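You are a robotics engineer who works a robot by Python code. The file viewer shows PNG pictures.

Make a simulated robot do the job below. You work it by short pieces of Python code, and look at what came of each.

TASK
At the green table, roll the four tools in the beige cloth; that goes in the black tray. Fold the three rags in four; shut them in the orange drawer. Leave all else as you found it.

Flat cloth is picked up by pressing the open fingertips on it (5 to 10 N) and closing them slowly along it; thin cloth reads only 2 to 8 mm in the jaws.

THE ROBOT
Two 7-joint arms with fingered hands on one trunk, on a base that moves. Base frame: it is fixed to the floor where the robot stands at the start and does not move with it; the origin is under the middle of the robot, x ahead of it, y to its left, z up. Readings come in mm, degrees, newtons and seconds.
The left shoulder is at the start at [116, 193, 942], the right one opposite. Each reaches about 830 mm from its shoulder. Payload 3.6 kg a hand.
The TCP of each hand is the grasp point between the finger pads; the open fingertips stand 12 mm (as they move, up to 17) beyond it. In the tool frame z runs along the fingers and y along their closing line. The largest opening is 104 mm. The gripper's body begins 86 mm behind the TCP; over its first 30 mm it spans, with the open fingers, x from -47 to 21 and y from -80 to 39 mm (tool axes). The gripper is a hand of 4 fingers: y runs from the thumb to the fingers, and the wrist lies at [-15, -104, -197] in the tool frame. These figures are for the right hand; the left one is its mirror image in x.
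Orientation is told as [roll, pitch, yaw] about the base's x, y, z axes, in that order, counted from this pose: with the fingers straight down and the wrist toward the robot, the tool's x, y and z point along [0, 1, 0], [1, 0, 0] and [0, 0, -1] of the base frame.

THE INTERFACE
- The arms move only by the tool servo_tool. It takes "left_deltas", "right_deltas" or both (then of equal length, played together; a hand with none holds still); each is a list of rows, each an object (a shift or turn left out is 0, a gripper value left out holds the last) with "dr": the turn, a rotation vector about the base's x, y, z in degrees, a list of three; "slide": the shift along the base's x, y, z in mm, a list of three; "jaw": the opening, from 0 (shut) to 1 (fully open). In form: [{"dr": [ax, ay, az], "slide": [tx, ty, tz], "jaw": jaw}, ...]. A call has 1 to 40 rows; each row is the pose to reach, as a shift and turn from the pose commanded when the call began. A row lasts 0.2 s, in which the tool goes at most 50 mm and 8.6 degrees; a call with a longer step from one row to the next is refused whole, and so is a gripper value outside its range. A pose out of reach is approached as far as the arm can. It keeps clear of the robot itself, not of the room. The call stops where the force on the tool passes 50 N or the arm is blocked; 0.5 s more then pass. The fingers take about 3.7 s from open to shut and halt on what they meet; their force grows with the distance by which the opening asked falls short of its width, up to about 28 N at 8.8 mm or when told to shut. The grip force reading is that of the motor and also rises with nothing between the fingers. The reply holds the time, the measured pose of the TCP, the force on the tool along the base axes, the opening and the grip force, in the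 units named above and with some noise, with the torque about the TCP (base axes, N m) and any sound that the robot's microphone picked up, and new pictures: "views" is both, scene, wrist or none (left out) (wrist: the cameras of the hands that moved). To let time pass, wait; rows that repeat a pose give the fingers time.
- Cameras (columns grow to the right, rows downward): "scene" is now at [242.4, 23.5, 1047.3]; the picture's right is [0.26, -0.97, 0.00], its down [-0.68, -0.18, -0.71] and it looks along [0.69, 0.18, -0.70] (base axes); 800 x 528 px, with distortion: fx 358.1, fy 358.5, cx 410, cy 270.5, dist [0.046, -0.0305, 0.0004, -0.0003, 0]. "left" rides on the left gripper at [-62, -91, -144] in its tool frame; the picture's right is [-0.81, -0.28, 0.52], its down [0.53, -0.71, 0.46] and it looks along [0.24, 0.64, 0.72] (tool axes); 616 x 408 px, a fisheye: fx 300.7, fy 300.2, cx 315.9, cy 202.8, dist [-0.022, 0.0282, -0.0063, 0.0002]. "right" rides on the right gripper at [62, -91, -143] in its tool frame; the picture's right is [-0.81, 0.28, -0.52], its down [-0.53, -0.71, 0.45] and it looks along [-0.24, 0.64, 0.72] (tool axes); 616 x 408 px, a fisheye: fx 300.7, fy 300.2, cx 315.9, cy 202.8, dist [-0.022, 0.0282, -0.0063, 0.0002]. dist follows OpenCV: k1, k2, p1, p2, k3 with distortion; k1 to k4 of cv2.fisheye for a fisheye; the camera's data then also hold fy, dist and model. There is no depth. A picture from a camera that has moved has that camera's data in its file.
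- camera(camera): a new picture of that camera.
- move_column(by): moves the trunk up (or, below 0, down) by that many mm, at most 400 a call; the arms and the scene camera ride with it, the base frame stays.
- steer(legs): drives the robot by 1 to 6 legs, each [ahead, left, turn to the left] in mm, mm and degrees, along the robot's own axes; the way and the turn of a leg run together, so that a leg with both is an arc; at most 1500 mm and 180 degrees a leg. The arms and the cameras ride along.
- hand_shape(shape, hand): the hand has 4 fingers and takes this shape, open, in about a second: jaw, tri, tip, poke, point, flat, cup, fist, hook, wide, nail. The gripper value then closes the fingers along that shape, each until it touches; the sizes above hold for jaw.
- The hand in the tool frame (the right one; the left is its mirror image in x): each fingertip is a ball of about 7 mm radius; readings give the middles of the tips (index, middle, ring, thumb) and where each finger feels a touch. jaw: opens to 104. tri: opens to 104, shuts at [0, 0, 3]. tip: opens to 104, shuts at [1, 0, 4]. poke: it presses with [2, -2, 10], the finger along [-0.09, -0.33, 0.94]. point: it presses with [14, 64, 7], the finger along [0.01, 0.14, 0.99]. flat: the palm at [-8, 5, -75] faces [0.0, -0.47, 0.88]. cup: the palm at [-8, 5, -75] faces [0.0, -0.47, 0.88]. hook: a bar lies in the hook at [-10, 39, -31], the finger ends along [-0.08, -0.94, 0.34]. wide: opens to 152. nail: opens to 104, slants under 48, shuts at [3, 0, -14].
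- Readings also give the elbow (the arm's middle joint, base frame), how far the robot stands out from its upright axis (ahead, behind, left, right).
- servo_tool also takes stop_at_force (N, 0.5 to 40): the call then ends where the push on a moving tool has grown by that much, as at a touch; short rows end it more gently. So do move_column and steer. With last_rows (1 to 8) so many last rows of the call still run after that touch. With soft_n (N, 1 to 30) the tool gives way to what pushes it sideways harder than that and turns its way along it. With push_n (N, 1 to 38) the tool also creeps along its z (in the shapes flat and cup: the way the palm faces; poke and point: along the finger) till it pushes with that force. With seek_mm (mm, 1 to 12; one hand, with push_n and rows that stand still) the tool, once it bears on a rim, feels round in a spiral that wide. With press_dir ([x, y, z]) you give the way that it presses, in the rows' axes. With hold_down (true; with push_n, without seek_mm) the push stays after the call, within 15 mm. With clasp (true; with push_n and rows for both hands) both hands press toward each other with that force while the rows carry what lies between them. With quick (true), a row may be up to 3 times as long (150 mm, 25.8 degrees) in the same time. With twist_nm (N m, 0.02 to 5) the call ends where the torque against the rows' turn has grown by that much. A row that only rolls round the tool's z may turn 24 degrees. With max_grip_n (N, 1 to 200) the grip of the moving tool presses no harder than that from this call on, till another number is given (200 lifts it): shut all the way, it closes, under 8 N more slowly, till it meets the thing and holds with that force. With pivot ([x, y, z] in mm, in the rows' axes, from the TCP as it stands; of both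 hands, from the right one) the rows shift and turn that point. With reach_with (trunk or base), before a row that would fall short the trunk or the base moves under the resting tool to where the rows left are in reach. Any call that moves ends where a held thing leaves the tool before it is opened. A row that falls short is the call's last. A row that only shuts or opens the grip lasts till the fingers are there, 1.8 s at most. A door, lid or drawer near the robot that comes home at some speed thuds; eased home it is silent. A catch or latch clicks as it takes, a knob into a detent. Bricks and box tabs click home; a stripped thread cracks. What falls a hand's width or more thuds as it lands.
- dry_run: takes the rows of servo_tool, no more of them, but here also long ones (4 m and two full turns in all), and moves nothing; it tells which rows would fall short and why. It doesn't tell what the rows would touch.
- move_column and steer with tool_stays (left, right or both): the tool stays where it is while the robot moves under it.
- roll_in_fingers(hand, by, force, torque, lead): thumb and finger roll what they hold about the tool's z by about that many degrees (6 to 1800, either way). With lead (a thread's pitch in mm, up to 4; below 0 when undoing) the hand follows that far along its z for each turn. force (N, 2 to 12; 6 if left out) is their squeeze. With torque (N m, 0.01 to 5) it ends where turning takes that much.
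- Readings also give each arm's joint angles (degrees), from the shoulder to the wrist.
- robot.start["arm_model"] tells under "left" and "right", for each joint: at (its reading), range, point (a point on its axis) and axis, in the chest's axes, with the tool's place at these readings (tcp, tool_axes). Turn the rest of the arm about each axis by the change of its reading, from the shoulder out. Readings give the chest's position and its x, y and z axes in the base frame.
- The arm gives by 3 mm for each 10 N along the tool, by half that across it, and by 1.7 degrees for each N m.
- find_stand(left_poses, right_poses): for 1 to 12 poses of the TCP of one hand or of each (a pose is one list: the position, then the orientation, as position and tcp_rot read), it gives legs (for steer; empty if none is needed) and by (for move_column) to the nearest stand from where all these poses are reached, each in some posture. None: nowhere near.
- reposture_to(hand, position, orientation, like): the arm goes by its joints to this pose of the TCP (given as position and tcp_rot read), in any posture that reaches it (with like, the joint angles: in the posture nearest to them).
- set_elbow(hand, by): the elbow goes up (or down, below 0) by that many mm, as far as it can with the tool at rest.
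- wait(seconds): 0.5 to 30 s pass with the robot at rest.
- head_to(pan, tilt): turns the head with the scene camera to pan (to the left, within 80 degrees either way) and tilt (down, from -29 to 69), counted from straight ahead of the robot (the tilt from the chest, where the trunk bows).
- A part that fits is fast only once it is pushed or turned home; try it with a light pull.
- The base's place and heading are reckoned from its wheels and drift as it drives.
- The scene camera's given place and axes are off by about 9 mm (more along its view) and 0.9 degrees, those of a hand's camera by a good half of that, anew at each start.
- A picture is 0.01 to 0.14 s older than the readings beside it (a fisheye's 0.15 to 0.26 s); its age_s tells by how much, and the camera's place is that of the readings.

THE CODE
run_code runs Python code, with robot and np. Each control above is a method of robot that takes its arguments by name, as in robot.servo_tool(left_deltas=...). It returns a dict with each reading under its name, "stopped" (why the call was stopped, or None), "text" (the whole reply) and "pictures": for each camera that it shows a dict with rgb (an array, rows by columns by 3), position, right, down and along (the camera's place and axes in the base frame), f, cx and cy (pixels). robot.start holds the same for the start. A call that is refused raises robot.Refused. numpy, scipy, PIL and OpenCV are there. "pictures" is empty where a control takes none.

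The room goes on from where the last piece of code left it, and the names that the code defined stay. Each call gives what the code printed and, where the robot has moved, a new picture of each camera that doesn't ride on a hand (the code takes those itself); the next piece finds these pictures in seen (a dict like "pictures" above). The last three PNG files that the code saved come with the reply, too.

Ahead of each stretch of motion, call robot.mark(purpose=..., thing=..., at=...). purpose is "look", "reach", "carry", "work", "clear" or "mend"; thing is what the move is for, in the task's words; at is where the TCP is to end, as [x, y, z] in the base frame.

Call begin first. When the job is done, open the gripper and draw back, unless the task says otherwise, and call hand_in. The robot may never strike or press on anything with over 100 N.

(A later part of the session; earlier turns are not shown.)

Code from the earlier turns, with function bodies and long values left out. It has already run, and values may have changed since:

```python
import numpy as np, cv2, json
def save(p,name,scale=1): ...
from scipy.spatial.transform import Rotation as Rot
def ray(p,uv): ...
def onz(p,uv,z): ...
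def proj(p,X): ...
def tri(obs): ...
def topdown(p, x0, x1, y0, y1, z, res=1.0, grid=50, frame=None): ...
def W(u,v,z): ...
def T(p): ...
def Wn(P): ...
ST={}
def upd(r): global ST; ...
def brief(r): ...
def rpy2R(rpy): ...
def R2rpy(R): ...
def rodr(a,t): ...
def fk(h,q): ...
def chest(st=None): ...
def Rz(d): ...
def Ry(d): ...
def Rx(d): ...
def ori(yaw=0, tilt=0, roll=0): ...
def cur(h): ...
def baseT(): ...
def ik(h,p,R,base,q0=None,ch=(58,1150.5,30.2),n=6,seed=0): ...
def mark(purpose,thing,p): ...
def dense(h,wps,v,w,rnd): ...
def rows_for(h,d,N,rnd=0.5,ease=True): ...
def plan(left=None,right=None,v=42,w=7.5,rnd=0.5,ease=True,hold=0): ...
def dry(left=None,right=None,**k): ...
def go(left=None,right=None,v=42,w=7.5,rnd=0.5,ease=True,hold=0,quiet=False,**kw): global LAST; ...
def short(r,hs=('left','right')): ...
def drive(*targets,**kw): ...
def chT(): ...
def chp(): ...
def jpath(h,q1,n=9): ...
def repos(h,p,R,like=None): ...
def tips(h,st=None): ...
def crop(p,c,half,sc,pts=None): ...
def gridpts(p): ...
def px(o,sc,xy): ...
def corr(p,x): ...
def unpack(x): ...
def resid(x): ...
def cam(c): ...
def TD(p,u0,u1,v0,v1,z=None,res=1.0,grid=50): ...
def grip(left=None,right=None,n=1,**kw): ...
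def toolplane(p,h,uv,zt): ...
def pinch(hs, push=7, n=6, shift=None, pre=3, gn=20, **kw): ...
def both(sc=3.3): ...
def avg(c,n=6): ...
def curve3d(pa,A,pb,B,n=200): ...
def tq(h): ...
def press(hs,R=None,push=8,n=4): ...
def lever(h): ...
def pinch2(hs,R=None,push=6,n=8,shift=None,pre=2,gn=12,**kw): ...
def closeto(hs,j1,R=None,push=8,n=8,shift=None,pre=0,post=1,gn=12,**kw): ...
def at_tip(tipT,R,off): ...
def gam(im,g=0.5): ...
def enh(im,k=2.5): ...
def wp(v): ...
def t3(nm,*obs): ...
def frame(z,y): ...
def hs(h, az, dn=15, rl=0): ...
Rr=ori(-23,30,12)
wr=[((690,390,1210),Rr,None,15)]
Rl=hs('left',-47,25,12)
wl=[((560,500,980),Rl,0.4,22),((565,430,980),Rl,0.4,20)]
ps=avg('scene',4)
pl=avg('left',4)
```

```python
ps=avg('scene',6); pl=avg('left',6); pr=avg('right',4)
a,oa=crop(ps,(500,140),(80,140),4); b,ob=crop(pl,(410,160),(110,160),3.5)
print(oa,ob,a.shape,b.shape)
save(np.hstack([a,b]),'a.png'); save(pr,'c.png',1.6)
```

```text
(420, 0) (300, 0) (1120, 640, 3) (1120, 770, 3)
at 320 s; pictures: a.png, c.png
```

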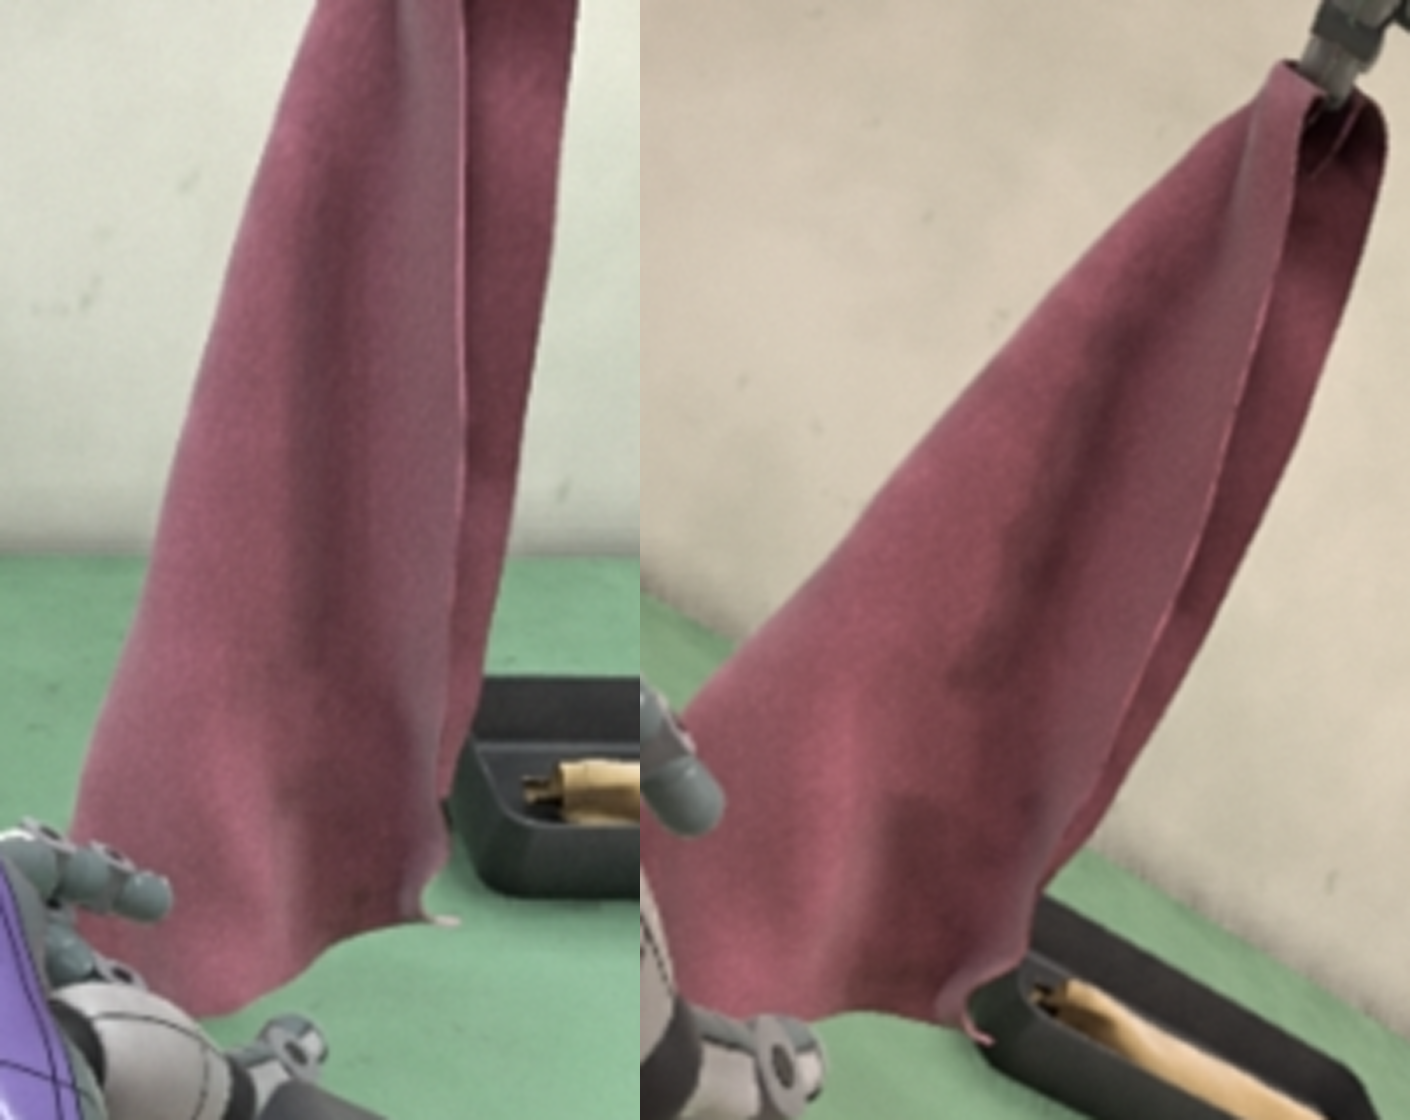

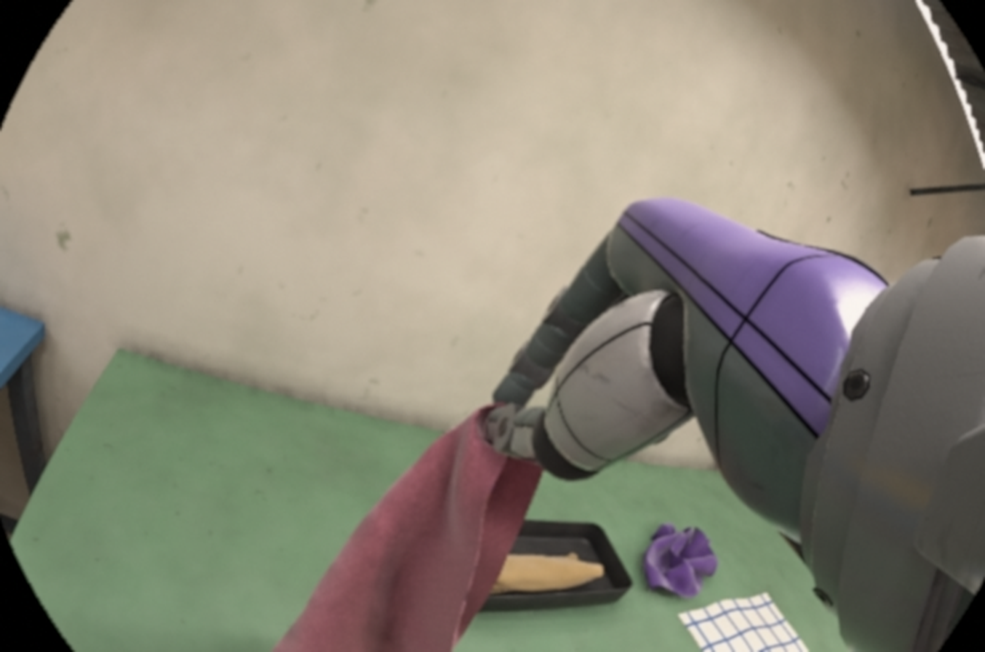

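```python
print(T(pl['position']),T(pr['position']))
L=lambda x,y: px(ob,3.5,(x-640,y)); S=lambda x,y: px(oa,4,(x,y))
t3('tip',(ps,S(459,920)),(pl,L(992,1042)))
t3('B',(ps,S(422,912)),(pl,L(966,1020)))
t3('bump',(ps,S(446,850)),(pl,L(1027,955)))
edgeS=[S(*x) for x in [(462,5),(463,200),(464,400),(459,550),(445,700),(438,800),(446,850),(422,900)]]
edgeL=[L(*x) for x in [(1298,170),(1275,270),(1245,385),(1215,490),(1170,615),(1120,730),(1075,820),(1040,885),(1027,955),(968,1000)]]
print(curve3d(ps,edgeS,pl,edgeL).round(1))
edgeR=[(x/1.6,y/1.6) for x,y in [(503,460),(487,495),(480,550),(466,595),(453,650)]]
print(curve3d(pr,edgeR,ps,edgeS).round(1)); print(curve3d(pr,edgeR,pl,edgeL).round(1))
hemS=[S(*x) for x in [(420,922),(370,930),(330,945),(300,975),(260,1000),(215,1016)]]
hemL=[L(*x) for x in [(965,1030),(920,1017),(870,1011),(820,1020),(760,1020),(690,1005)]]
print(curve3d(ps,hemS,pl,hemL).round(1))
```

```text
[ 407.31  450.03 1079.92] [ 556.64  480.73 1297.28]
tip [637.6 339.6 941.1] [0.2, 0.2]
B [636.3 351.4 944.6] [1.0, 1.0]
bump [627.  353.7 974.3] [0.8, 0.8]
[[ 653.2  392.8 1165.9    0. ]
 [ 650.6  384.5 1131.5    0.1]
 [ 648.   374.1 1090.3    0.1]
 [ 645.4  366.8 1054.7    0. ]
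 [ 630.4  365.3 1020.4    0. ]
 [ 633.3  358.4  987.3    0. ]
 [ 619.3  357.5  980.     0.1]
 [ 631.4  355.4  953.4    0. ]]
[[ 716.   369.3 1161.7    7.8]
 [ 692.3  379.8 1162.     2.8]
 [ 658.7  391.2 1165.2    0.1]
 [ 658.3  382.7 1131.6    0. ]
 [ 651.5  372.5 1086.5    0. ]]
[[ 693.2  381.9 1183.8    2.6]
 [ 678.9  387.2 1176.1    0. ]
 [ 659.3  390.6 1164.5    0. ]
 [ 661.8  379.4 1126.     0. ]
 [ 652.8  371.  1083.6    0. ]]
[[642.7 349.6 936.4   0. ]
 [652.7 361.1 925.2   0. ]
 [667.3 368.2 907.1   0.1]
 [626.9 388.1 927.3   0. ]
 [606.3 404.5 934.6   0.1]
 [593.9 420.  938.9   0. ]]
at 320 s; pictures: none, as the robot has not moved
```

```python
for az in (-10,-22):
  for dn in (5,20,35):
    for rl in (15,30,45):
      R=hs('left',az,dn,rl);q,e,m,el=ik('left',(645,358,968),R,baseT(),ch=chp(),n=1); print(az,dn,rl,q.round(),round(e,1),round(m),el.round())
print(T(ST['left_elbow']) if 'left_elbow' in ST else [k for k in ST])
```

```text
-10 5 15 [  82.  -15.  -79.   77.  -51. -108.  154.] 0.0 7 [378. 581. 919.]
-10 5 30 [  84.  -11.  -84.   78.  -54. -106.  145.] 0.0 9 [386. 597. 921.]
-10 5 45 [  86.   -8.  -89.   80.  -58. -103.  135.] 0.0 12 [394. 617. 923.]
-10 20 15 [  82.  -17.  -71.   81.  -45. -110.  139.] 0.0 5 [376. 571. 922.]
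-10 20 30 [  84.  -12.  -77.   85.  -46. -107.  130.] 0.0 8 [387. 595. 923.]
-10 20 45 [  86.   -7.  -82.   88.  -47. -103.  120.] 0.0 12 [396. 619. 925.]
-10 35 15 [  81.  -22.  -61.   81.  -42. -112.  123.] 0.1 1 [369. 548. 930.]
-10 35 30 [  83.  -16.  -67.   86.  -40. -109.  114.] 0.0 6 [381. 576. 926.]
-10 35 45 [  85.  -10.  -72.   92.  -38. -104.  106.] 0.0 11 [393. 607. 926.]
-22 5 15 [  86.   -5.  -84.   89.  -44. -102.  156.] 0.0 13 [396. 630. 922.]
-22 5 30 [ 87.  -2. -88.  89. -50. -99. 148.] 0.0 16 [401. 645. 924.]
-22 5 45 [ 88.   1. -91.  90. -55. -95. 139.] 0.0 20 [405. 663. 926.]
-22 20 15 [  85.   -7.  -75.   94.  -35. -105.  139.] 0.0 10 [396. 622. 924.]
-22 20 30 [  87.   -3.  -80.   96.  -38. -100.  131.] 0.0 15 [402. 644. 926.]
-22 20 45 [ 88.   2. -84.  98. -42. -94. 123.] 0.0 21 [406. 667. 928.]
-22 35 15 [  84.  -12.  -65.   93.  -29. -108.  122.] 0.0 7 [390. 596. 926.]
-22 35 30 [  85.   -6.  -70.   97.  -29. -103.  115.] 0.0 12 [399. 625. 927.]
-22 35 45 [ 87.  -1. -74. 101. -30. -96. 106.] 0.0 19 [405. 654. 928.]
[354.6 751.4 877. ]
at 320 s; pictures: none, as the robot has not moved
```

```python
Rl=hs('left',-14,15,27); z_=Rl[:,2]; y_=Rl[:,1]
E=np.array([629,355,968.]); G=E+z_*12
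wl=[(G-55*z_+[0,8,0],Rl,0.36,20),(G-30*z_,Rl,0.36,12)]
r=dry(left=wl)
if 'short' not in r['text']:
    r=go(left=wl,hold=1)
    ps=avg('scene',4); pl=avg('left',4)
    a,oa=crop(ps,(510,210),(70,70),7); b,ob=crop(pl,(340,240),(90,90),5.445)
    print(oa,ob,a.shape,b.shape)
    save(a,'a.png');save(b,'b.png')
```

```text
rows 8 every row is in reach
left fingertips at the last pose, as now bent (base frame): [[452.0, 577.0, 983.0], [400.0, 546.0, 975.0], [388.0, 549.0, 962.0], [451.0, 525.0, 960.0]]
t322.2 left p[613.1 359.7 972.2] rpy[-73.4 -25.9  68.8] F[-0.3  0.4  0.8] w39.2 g0.0 q[  82   -9  -81   92  -49 -110  134]
   | left joints allow a turn about the tool's z of: [190.0, -60.0]
(440, 140) (250, 150) (980, 980, 3) (980, 980, 3)
at 322 s; pictures: scene, a.png, b.png
```

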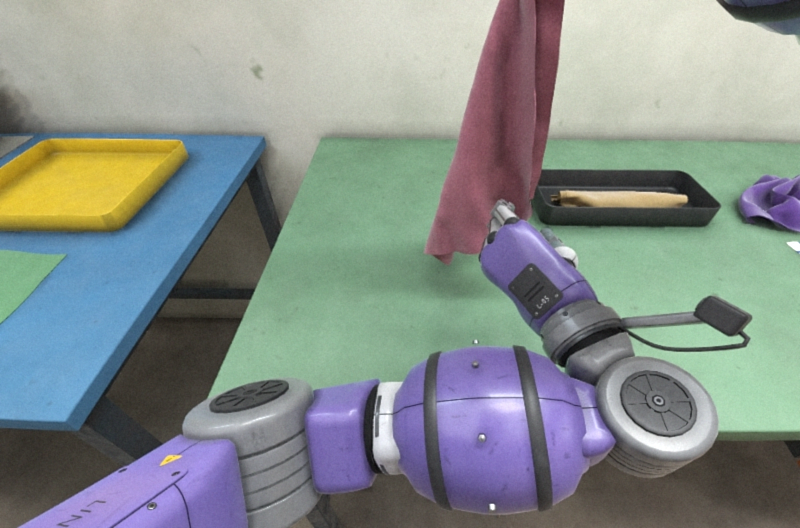

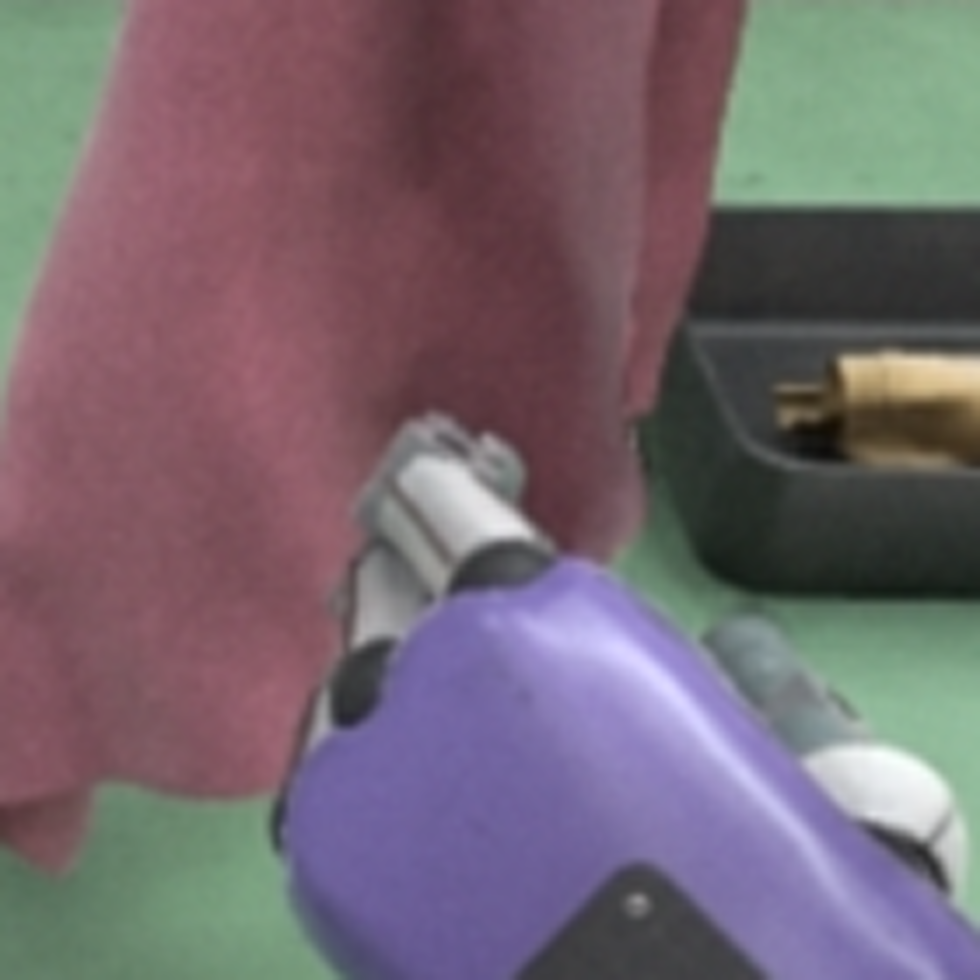

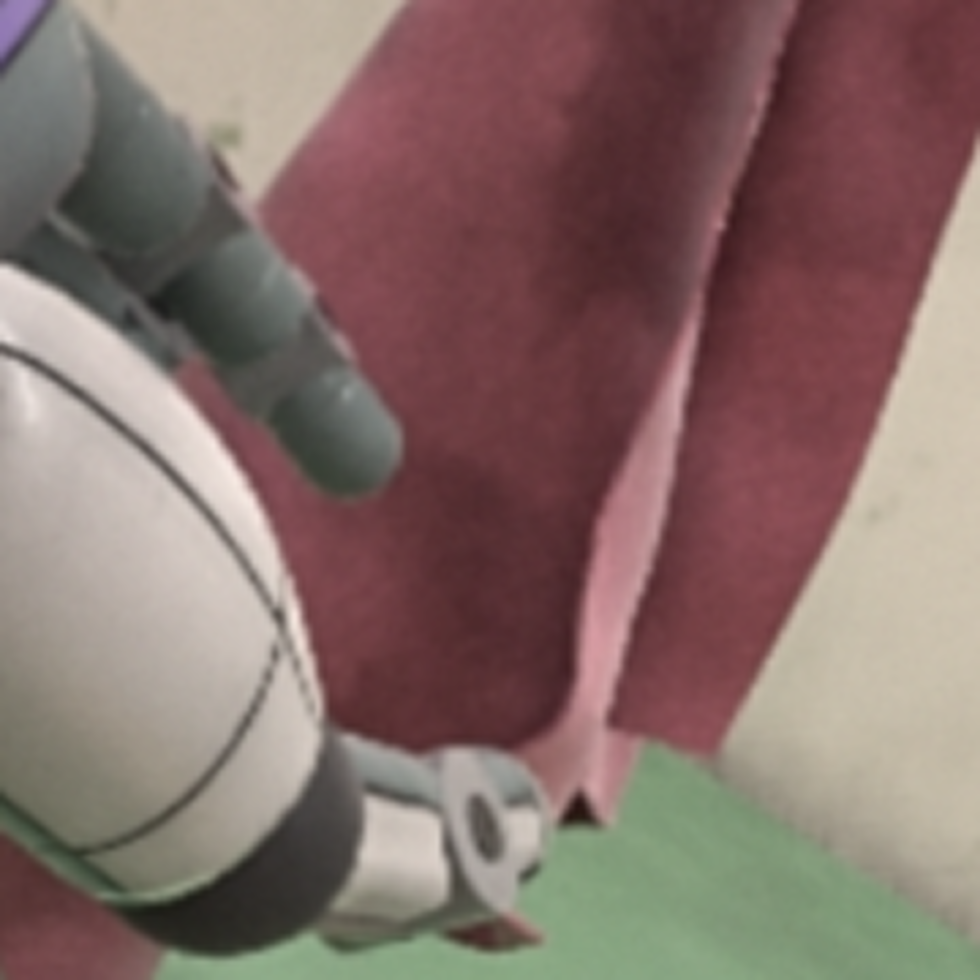

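```python
L=lambda x,y: px(ob,5.445,(x,y)); S=lambda x,y: px(oa,7,(x,y))
edgeS=[S(*x) for x in [(655,5),(643,150),(635,300),(625,410),(640,470),(643,515),(612,560)]]
edgeL=[L(*x) for x in [(795,5),(750,140),(715,240),(690,320),(640,420),(595,520),(580,610),(575,690),(520,745)]]
C=curve3d(ps,edgeS,pl,edgeL); p,R=cur('left')
print(C.round(1)); print(((C[:,:3]-p)@R).round(1))
```

```text
[[ 653.9  364.1 1048.6    0. ]
 [ 653.   360.4 1025.5    0. ]
 [ 648.5  356.8 1001.5    0. ]
 [ 648.8  353.2  980.4    0. ]
 [ 648.9  347.6  968.2    0. ]
 [ 643.8  346.8  962.4    0.1]
 [ 643.5  349.3  955.7    2.3]]
[[-68.3  50.4  17.7]
 [-50.2  36.9  23.6]
 [-30.8  21.9  26.4]
 [-14.3   9.7  32.9]
 [ -6.6  -0.2  37.4]
 [ -1.4  -5.   34.3]
 [  5.6  -6.   35.1]]
at 322 s; pictures: none, as the robot has not moved
```

```python
p,R=cur('left')
r=go(left=[(p+46*z_-4*y_,Rl,0.3,12)],hold=1)
ps=avg('scene',3); pl=avg('left',3)
a,oa=crop(ps,(510,210),(70,70),7); b,ob=crop(pl,(340,240),(90,90),5.445)
save(a,'a.png');save(b,'b.png')
```

```text
t323.7 left p[654.2 345.4 958.4] rpy[-73.4 -25.9  68.6] F[-0.4  0.1  0.7] w29.5 g0.1 q[  86  -11  -82   81  -43 -105  141]
   | left joints allow a turn about the tool's z of: [200.0, -60.0]
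at 325 s; pictures: scene, a.png, b.png
```

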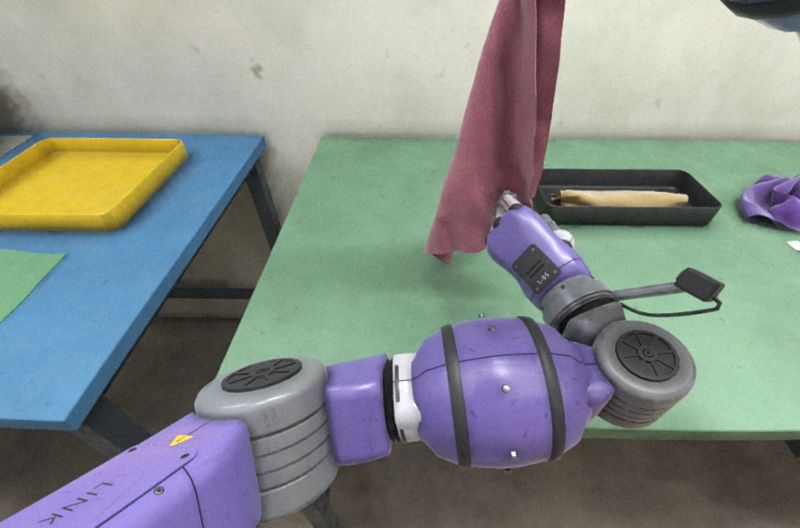

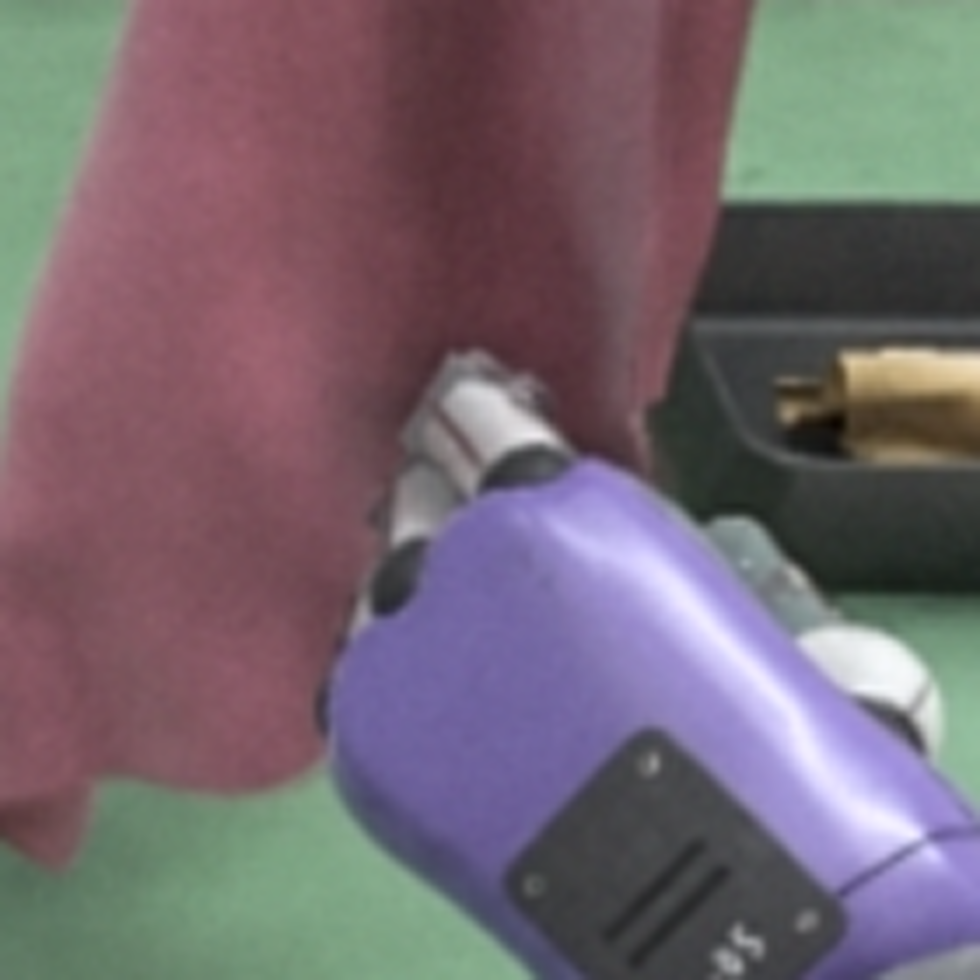

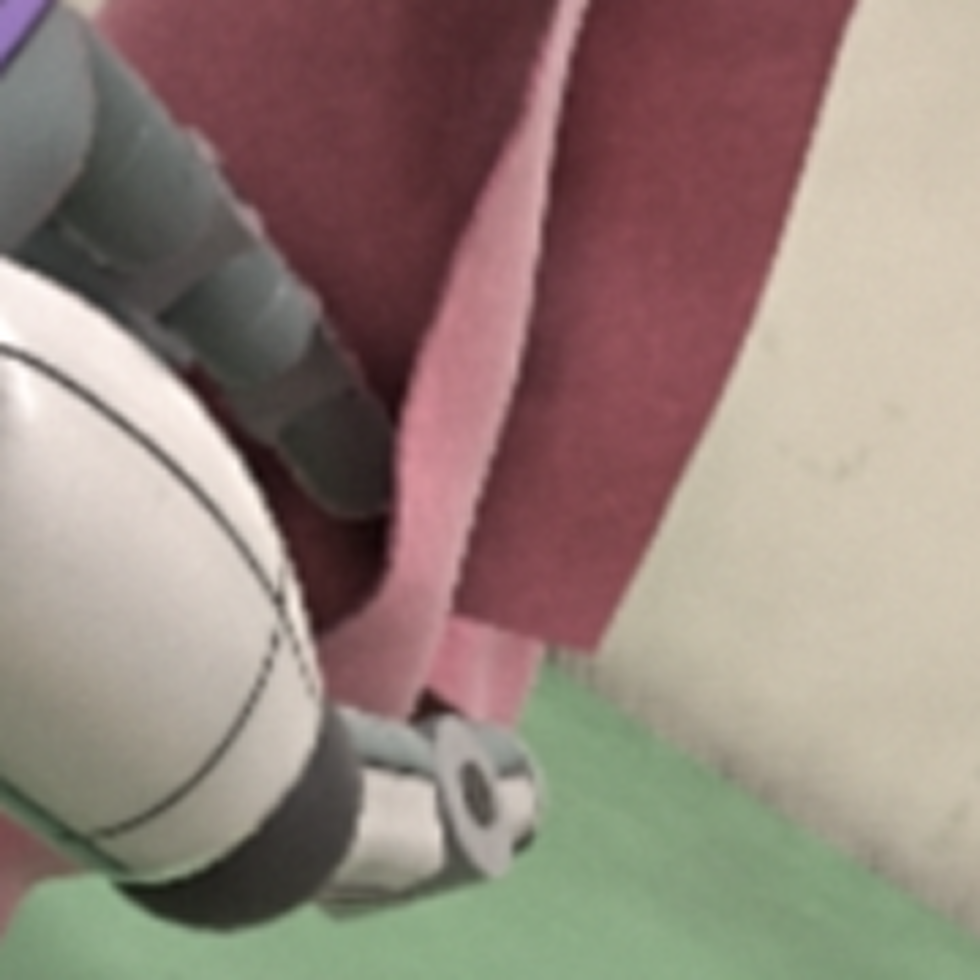

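```python
p,R=cur('left')
r=go(left=[(p+4*z_,Rl,0.15,4)],ease=False)
r=grip(left=0.0,n=2,max_grip_n=8)
ps=avg('scene',3); pl=avg('left',3)
a,oa=crop(ps,(510,210),(70,70),7); b,ob=crop(pl,(340,240),(90,90),5.445)
save(a,'a.png');save(b,'b.png')
```

```text
t325.7 left p[658.  344.5 957.4] rpy[-73.3 -25.9  68.6] F[-0.4  0.1  0.9] w19.4 g0.1 q[  86  -11  -82   80  -43 -104  141]
   | left joints allow a turn about the tool's z of: [200.0, -50.0]
t328.0 left p[658.1 344.5 957.4] rpy[-73.3 -25.9  68.6] F[-0.4 -0.   0.8] w0.0 g7.9 q[  86  -11  -82   80  -43 -104  141]
   | left joints allow a turn about the tool's z of: [200.0, -50.0]
at 328 s; pictures: scene, a.png, b.png
```

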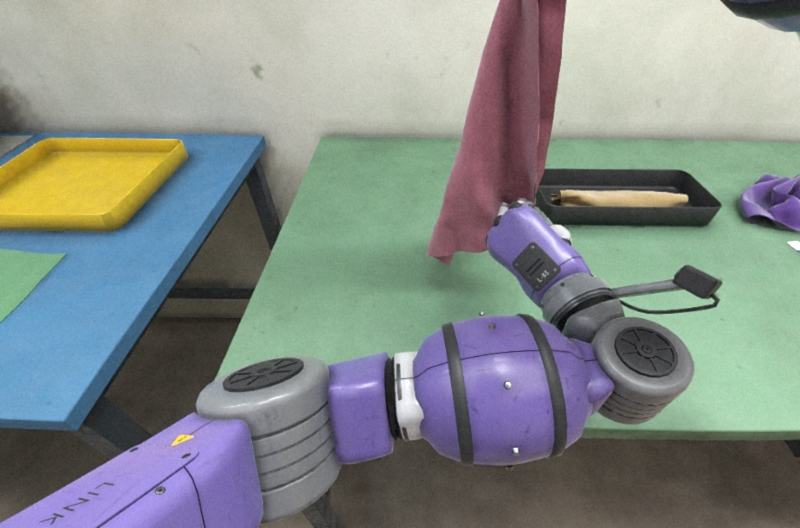

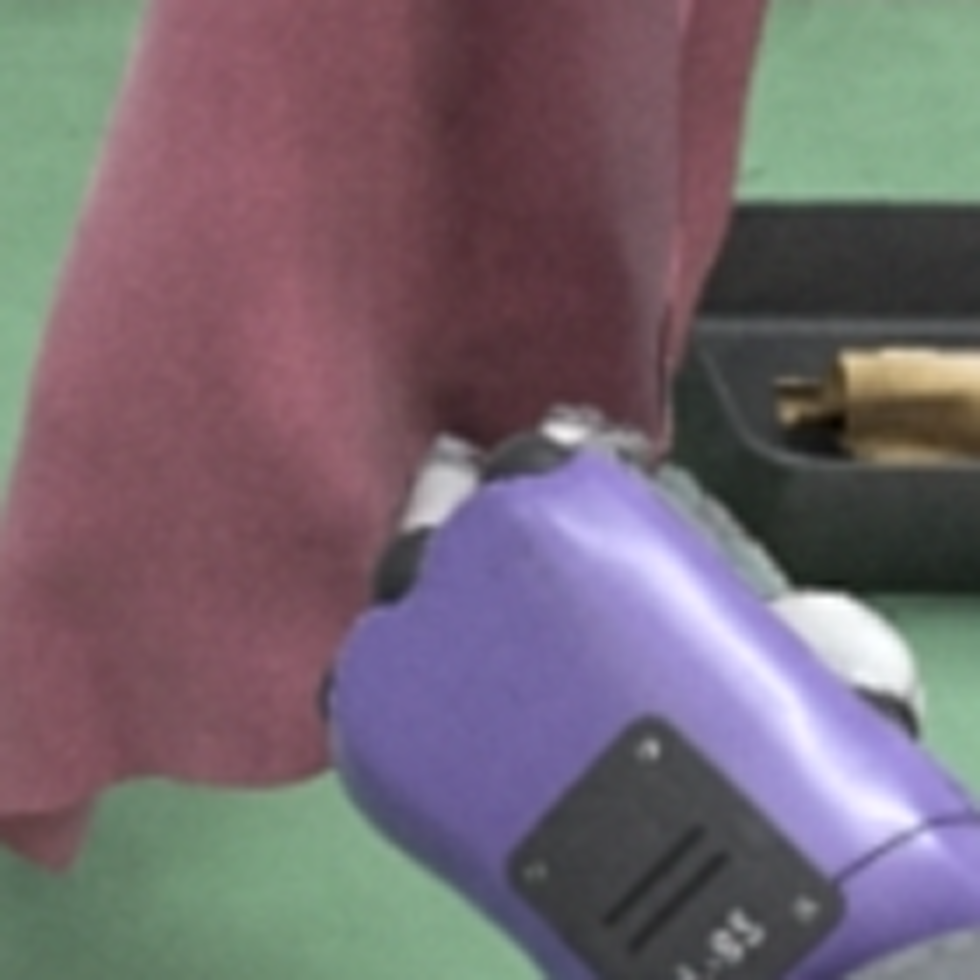

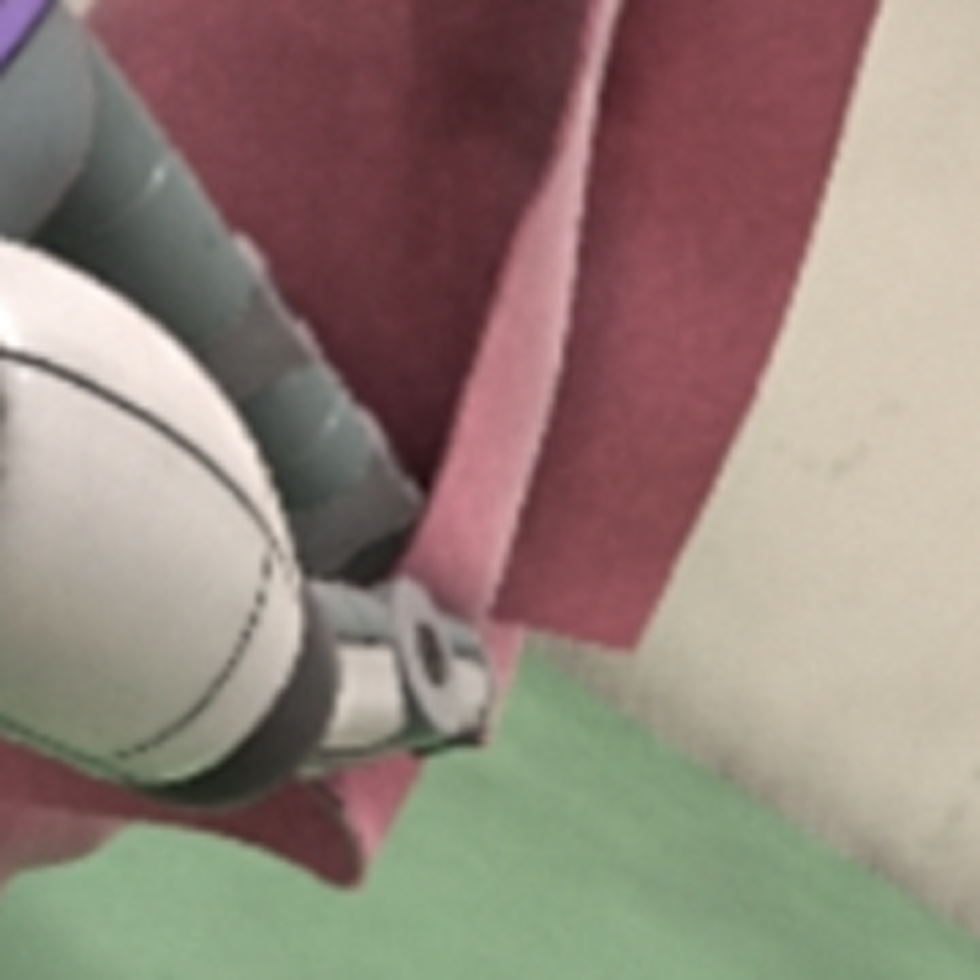

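```python
pL,RL=cur('left'); pR,RR=cur('right')
RLf=ori(-15,40); RRf=ori(20,30,18)
from scipy.spatial.transform import Slerp
def sl(Ra,Rb,f): return Slerp([0,1],Rot.from_matrix([Ra,Rb]))(f).as_matrix()
wl=[((630,400,985),sl(RL,RLf,0.25),None,25),((660,500,1040),sl(RL,RLf,0.6),None,25),((770,585,1115),RLf,None,25)]
wr=[((700,375,1205),sl(RR,RRf,0.25),None,25),((725,350,1185),sl(RR,RRf,0.6),None,25),((770,343,1115),RRf,None,25)]
a=plan(wl,wr)
def seps(a):
    pL=W(*cur('left')[0]);pR=W(*cur('right')[0])
    return np.array([np.linalg.norm(pL+np.array(x['slide'])-pR-np.array(y['slide'])) for x,y in zip(a['left_deltas'],a['right_deltas'])]).round()
print(seps(a))
r=dry(left=wl,right=wr)
```

```text
[252. 241. 233. 224. 216. 213. 213. 214. 211. 209. 210. 215. 224. 235. 242.]
rows 15 every row is in reach
left fingertips at the last pose, as now bent (base frame): [[522.0, 816.0, 1115.0], [479.0, 823.0, 1153.0], [470.0, 838.0, 1158.0], [512.0, 818.0, 1106.0]]
right fingertips at the last pose, as now bent (base frame): [[605.0, 597.0, 1116.0], [596.0, 552.0, 1160.0], [606.0, 537.0, 1160.0], [597.0, 588.0, 1111.0]]
at 328 s; pictures: scene
```

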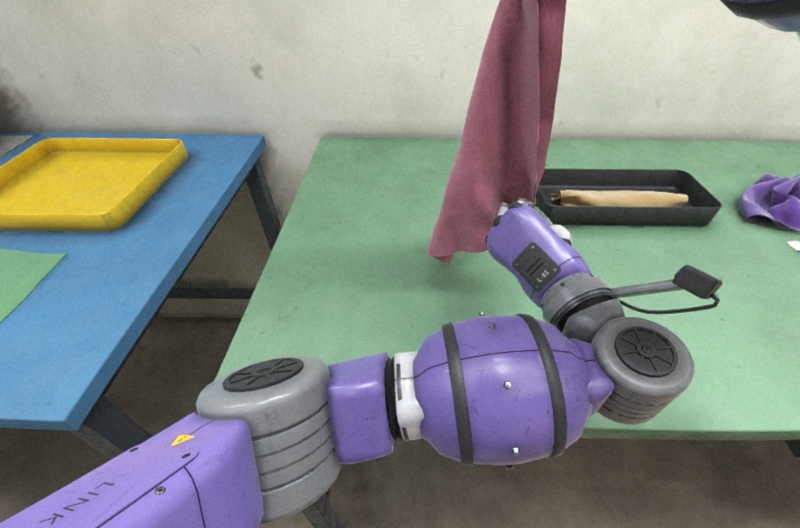

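```python
wl=[((615,385,990),sl(RL,RLf,0.25),None,25),((635,490,1045),sl(RL,RLf,0.6),None,25),((770,585,1120),RLf,None,25)]
wr=[((700,375,1205),sl(RR,RRf,0.25),None,25),((725,350,1185),sl(RR,RRf,0.6),None,25),((770,343,1120),RRf,None,25)]
print(seps(plan(wl,wr)))
mark('work','spread the pink rag',(770,585,1120))
r=go(left=wl,right=wr,hold=3)
ps=avg('scene',3); pl=avg('left',3); pr=avg('right',3)
save(ps,'a.png',1.6);save(pl,'b.png',1.5);save(pr,'c.png',1.5)
```

```text
[252. 241. 232. 223. 215. 210. 210. 213. 211. 208. 207. 209. 215. 224. 235. 242.]
t331.9 left p[ 770.4  585.1 1120.3] rpy[  0.3 -39.8 -15.1] F[0.  0.1 0.6] w0.0 g8.1 q[120  40 -68  98  36 -54  52]
t331.9 right p[ 770.1  342.6 1119.5] rpy[ 18.2 -30.   19.7] F[-0.4  0.5  0.6] w7.2 g8.3 q[104  34 -30  80  69 -64   8]
   | left joints allow a turn about the tool's z of: [110.0, -140.0]
   | right joints allow a turn about the tool's z of: [120.0, -60.0]
at 335 s; pictures: scene, a.png, b.png, c.png
```

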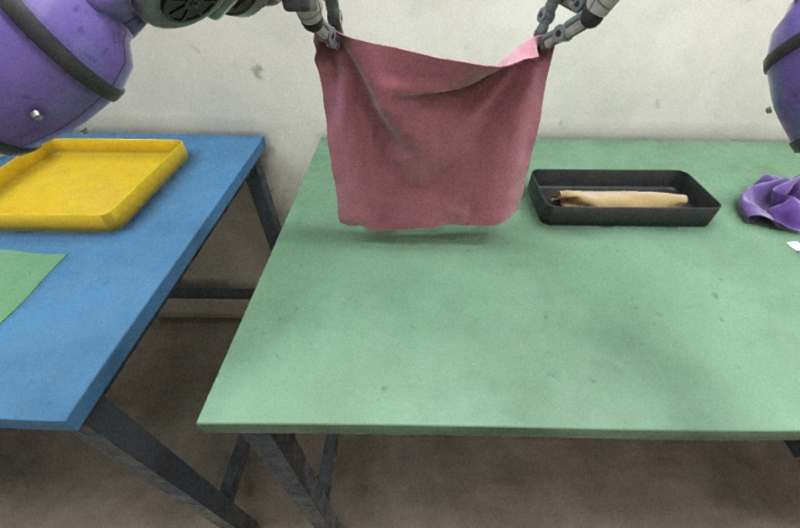

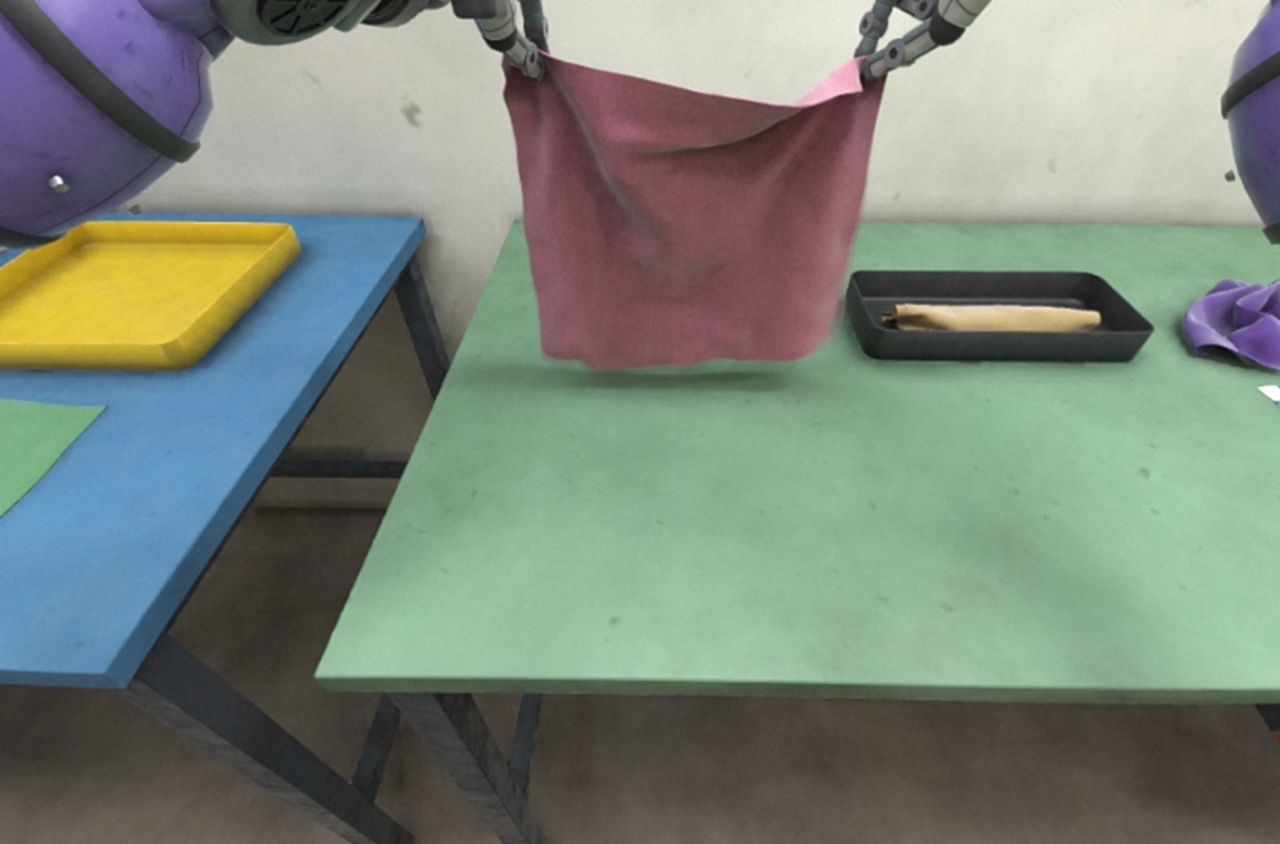

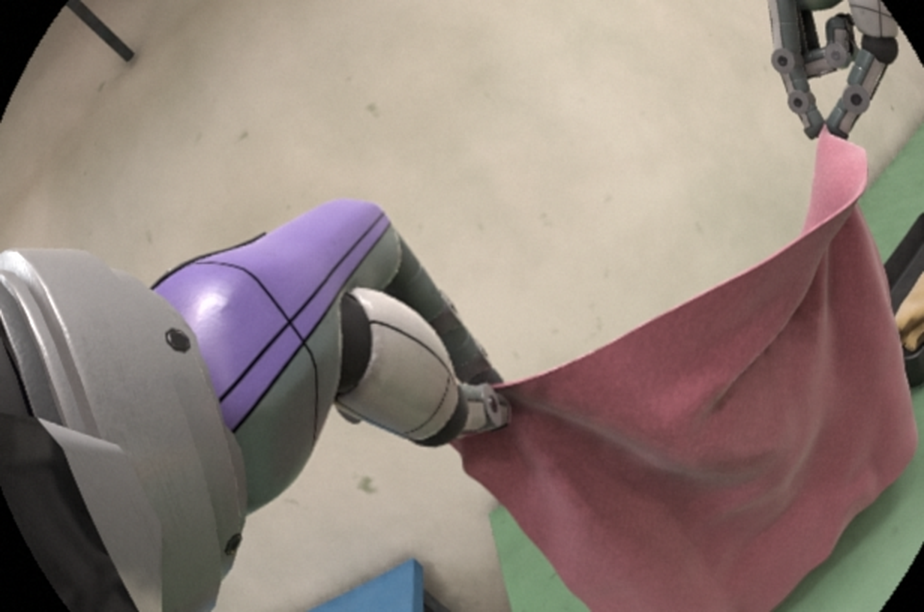

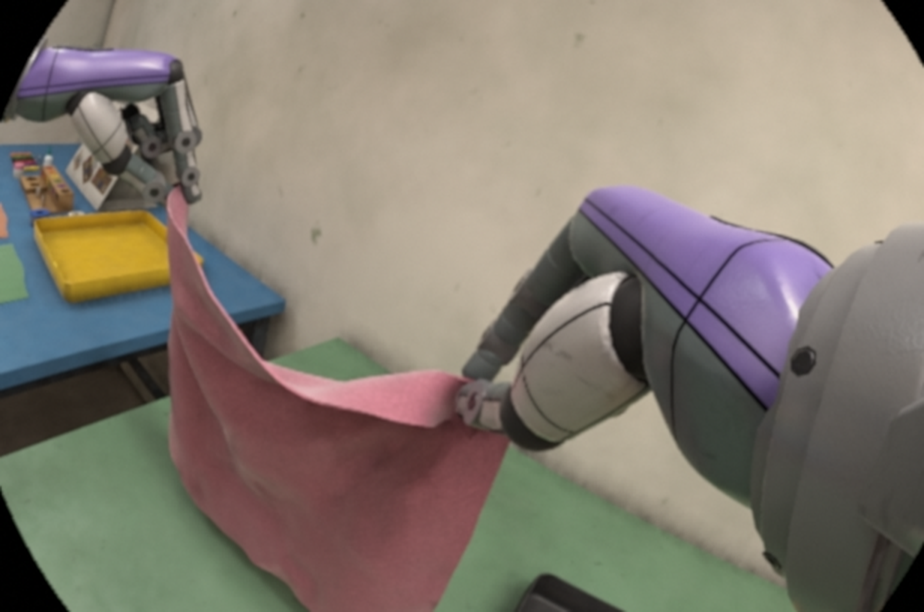

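```python
wl=[((885,590,1118),ori(-12,48),None,30),((870,590,1080),ori(-12,48),None,25),((765,590,975),ori(-12,45),None,32),((645,590,880),ori(-15,40),None,32),((555,590,850),ori(-20,35),None,25),((552,590,832),ori(-20,35),None,12)]
wr=[((885,344,1118),ori(20,42,15),None,30),((872,344,1080),ori(20,42,15),None,25),((772,345,975),ori(25,35,12),None,32),((660,346,880),ori(33,20,6),None,32),((577,348,850),ori(42,3,0),None,25),((577,348,824),ori(42,0),None,12)]
print(seps(plan(wl,wr)))
r=dry(left=wl,right=wr)
```

```text
[243. 244. 245. 246. 246. 246. 246. 246. 245. 245. 245. 245. 245. 244. 244. 244. 243. 243. 242. 243. 243. 243.]
rows 22 every row is in reach
left fingertips at the last pose, as now bent (base frame): [[316.0, 744.0, 831.0], [274.0, 755.0, 878.0], [269.0, 771.0, 884.0], [306.0, 747.0, 824.0]]
right fingertips at the last pose, as now bent (base frame): [[420.0, 535.0, 821.0], [424.0, 522.0, 883.0], [439.0, 513.0, 890.0], [416.0, 522.0, 823.0]]
at 335 s; pictures: scene
```

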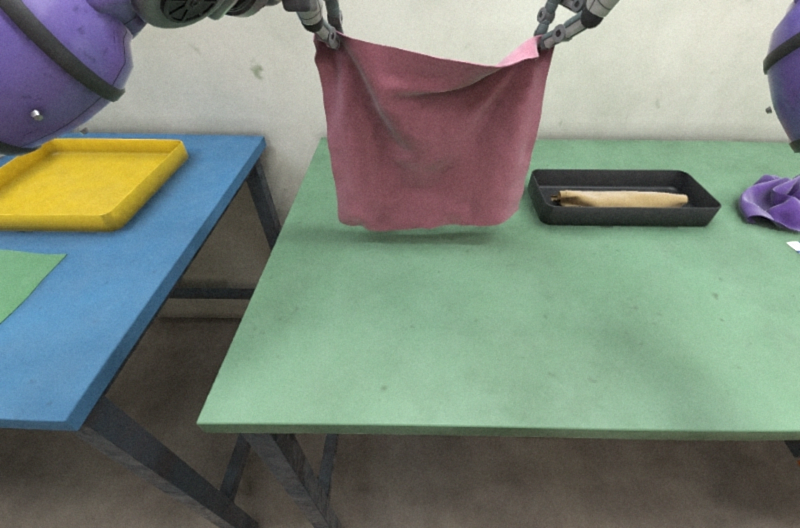

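```python
mark('work','lay the pink rag flat',(552,590,832))
r=go(left=wl[:1],right=wr[:1],hold=2)
r=go(left=wl[1:5],right=wr[1:5])
ps=avg('scene',3); pl=avg('left',3); pr=avg('right',3)
save(ps,'a.png',1.6);save(pl,'b.png',1.5);save(pr,'c.png',1.5)
```

```text
t336.1 left p[ 884.5  589.4 1118.2] rpy[ -0.1 -48.  -12.3] F[-0.1  0.1  0.6] w0.0 g7.9 q[118  26 -68  67  27 -33  49]
t336.1 right p[ 884.   344.3 1118.7] rpy[ 14.6 -41.8  20.5] F[-0.3  0.5  1.1] w7.2 g7.8 q[112  19 -27  42  75 -46 -25]
   | left joints allow a turn about the tool's z of: [10.0, -90.0]
   | right joints allow a turn about the tool's z of: [90.0, -10.0]
t340.4 left p[555.2 590.  849.7] rpy[ -0.  -35.2 -19.9] F[-0.   0.2  0.4] w0.0 g8.1 q[ 70  60 -70 138 -14 -55  77]
t340.4 right p[578.  347.  849.2] rpy[ 0.  -2.9 41.9] F[ 0.3 -0.3  0. ] w7.2 g7.6 q[ 71  50 -38 118  62 -70   7]
   | left joints allow a turn about the tool's z of: [70.0, -110.0]
   | right joints allow a turn about the tool's z of: [70.0, -190.0]
at 340 s; pictures: scene, a.png, b.png, c.png
```

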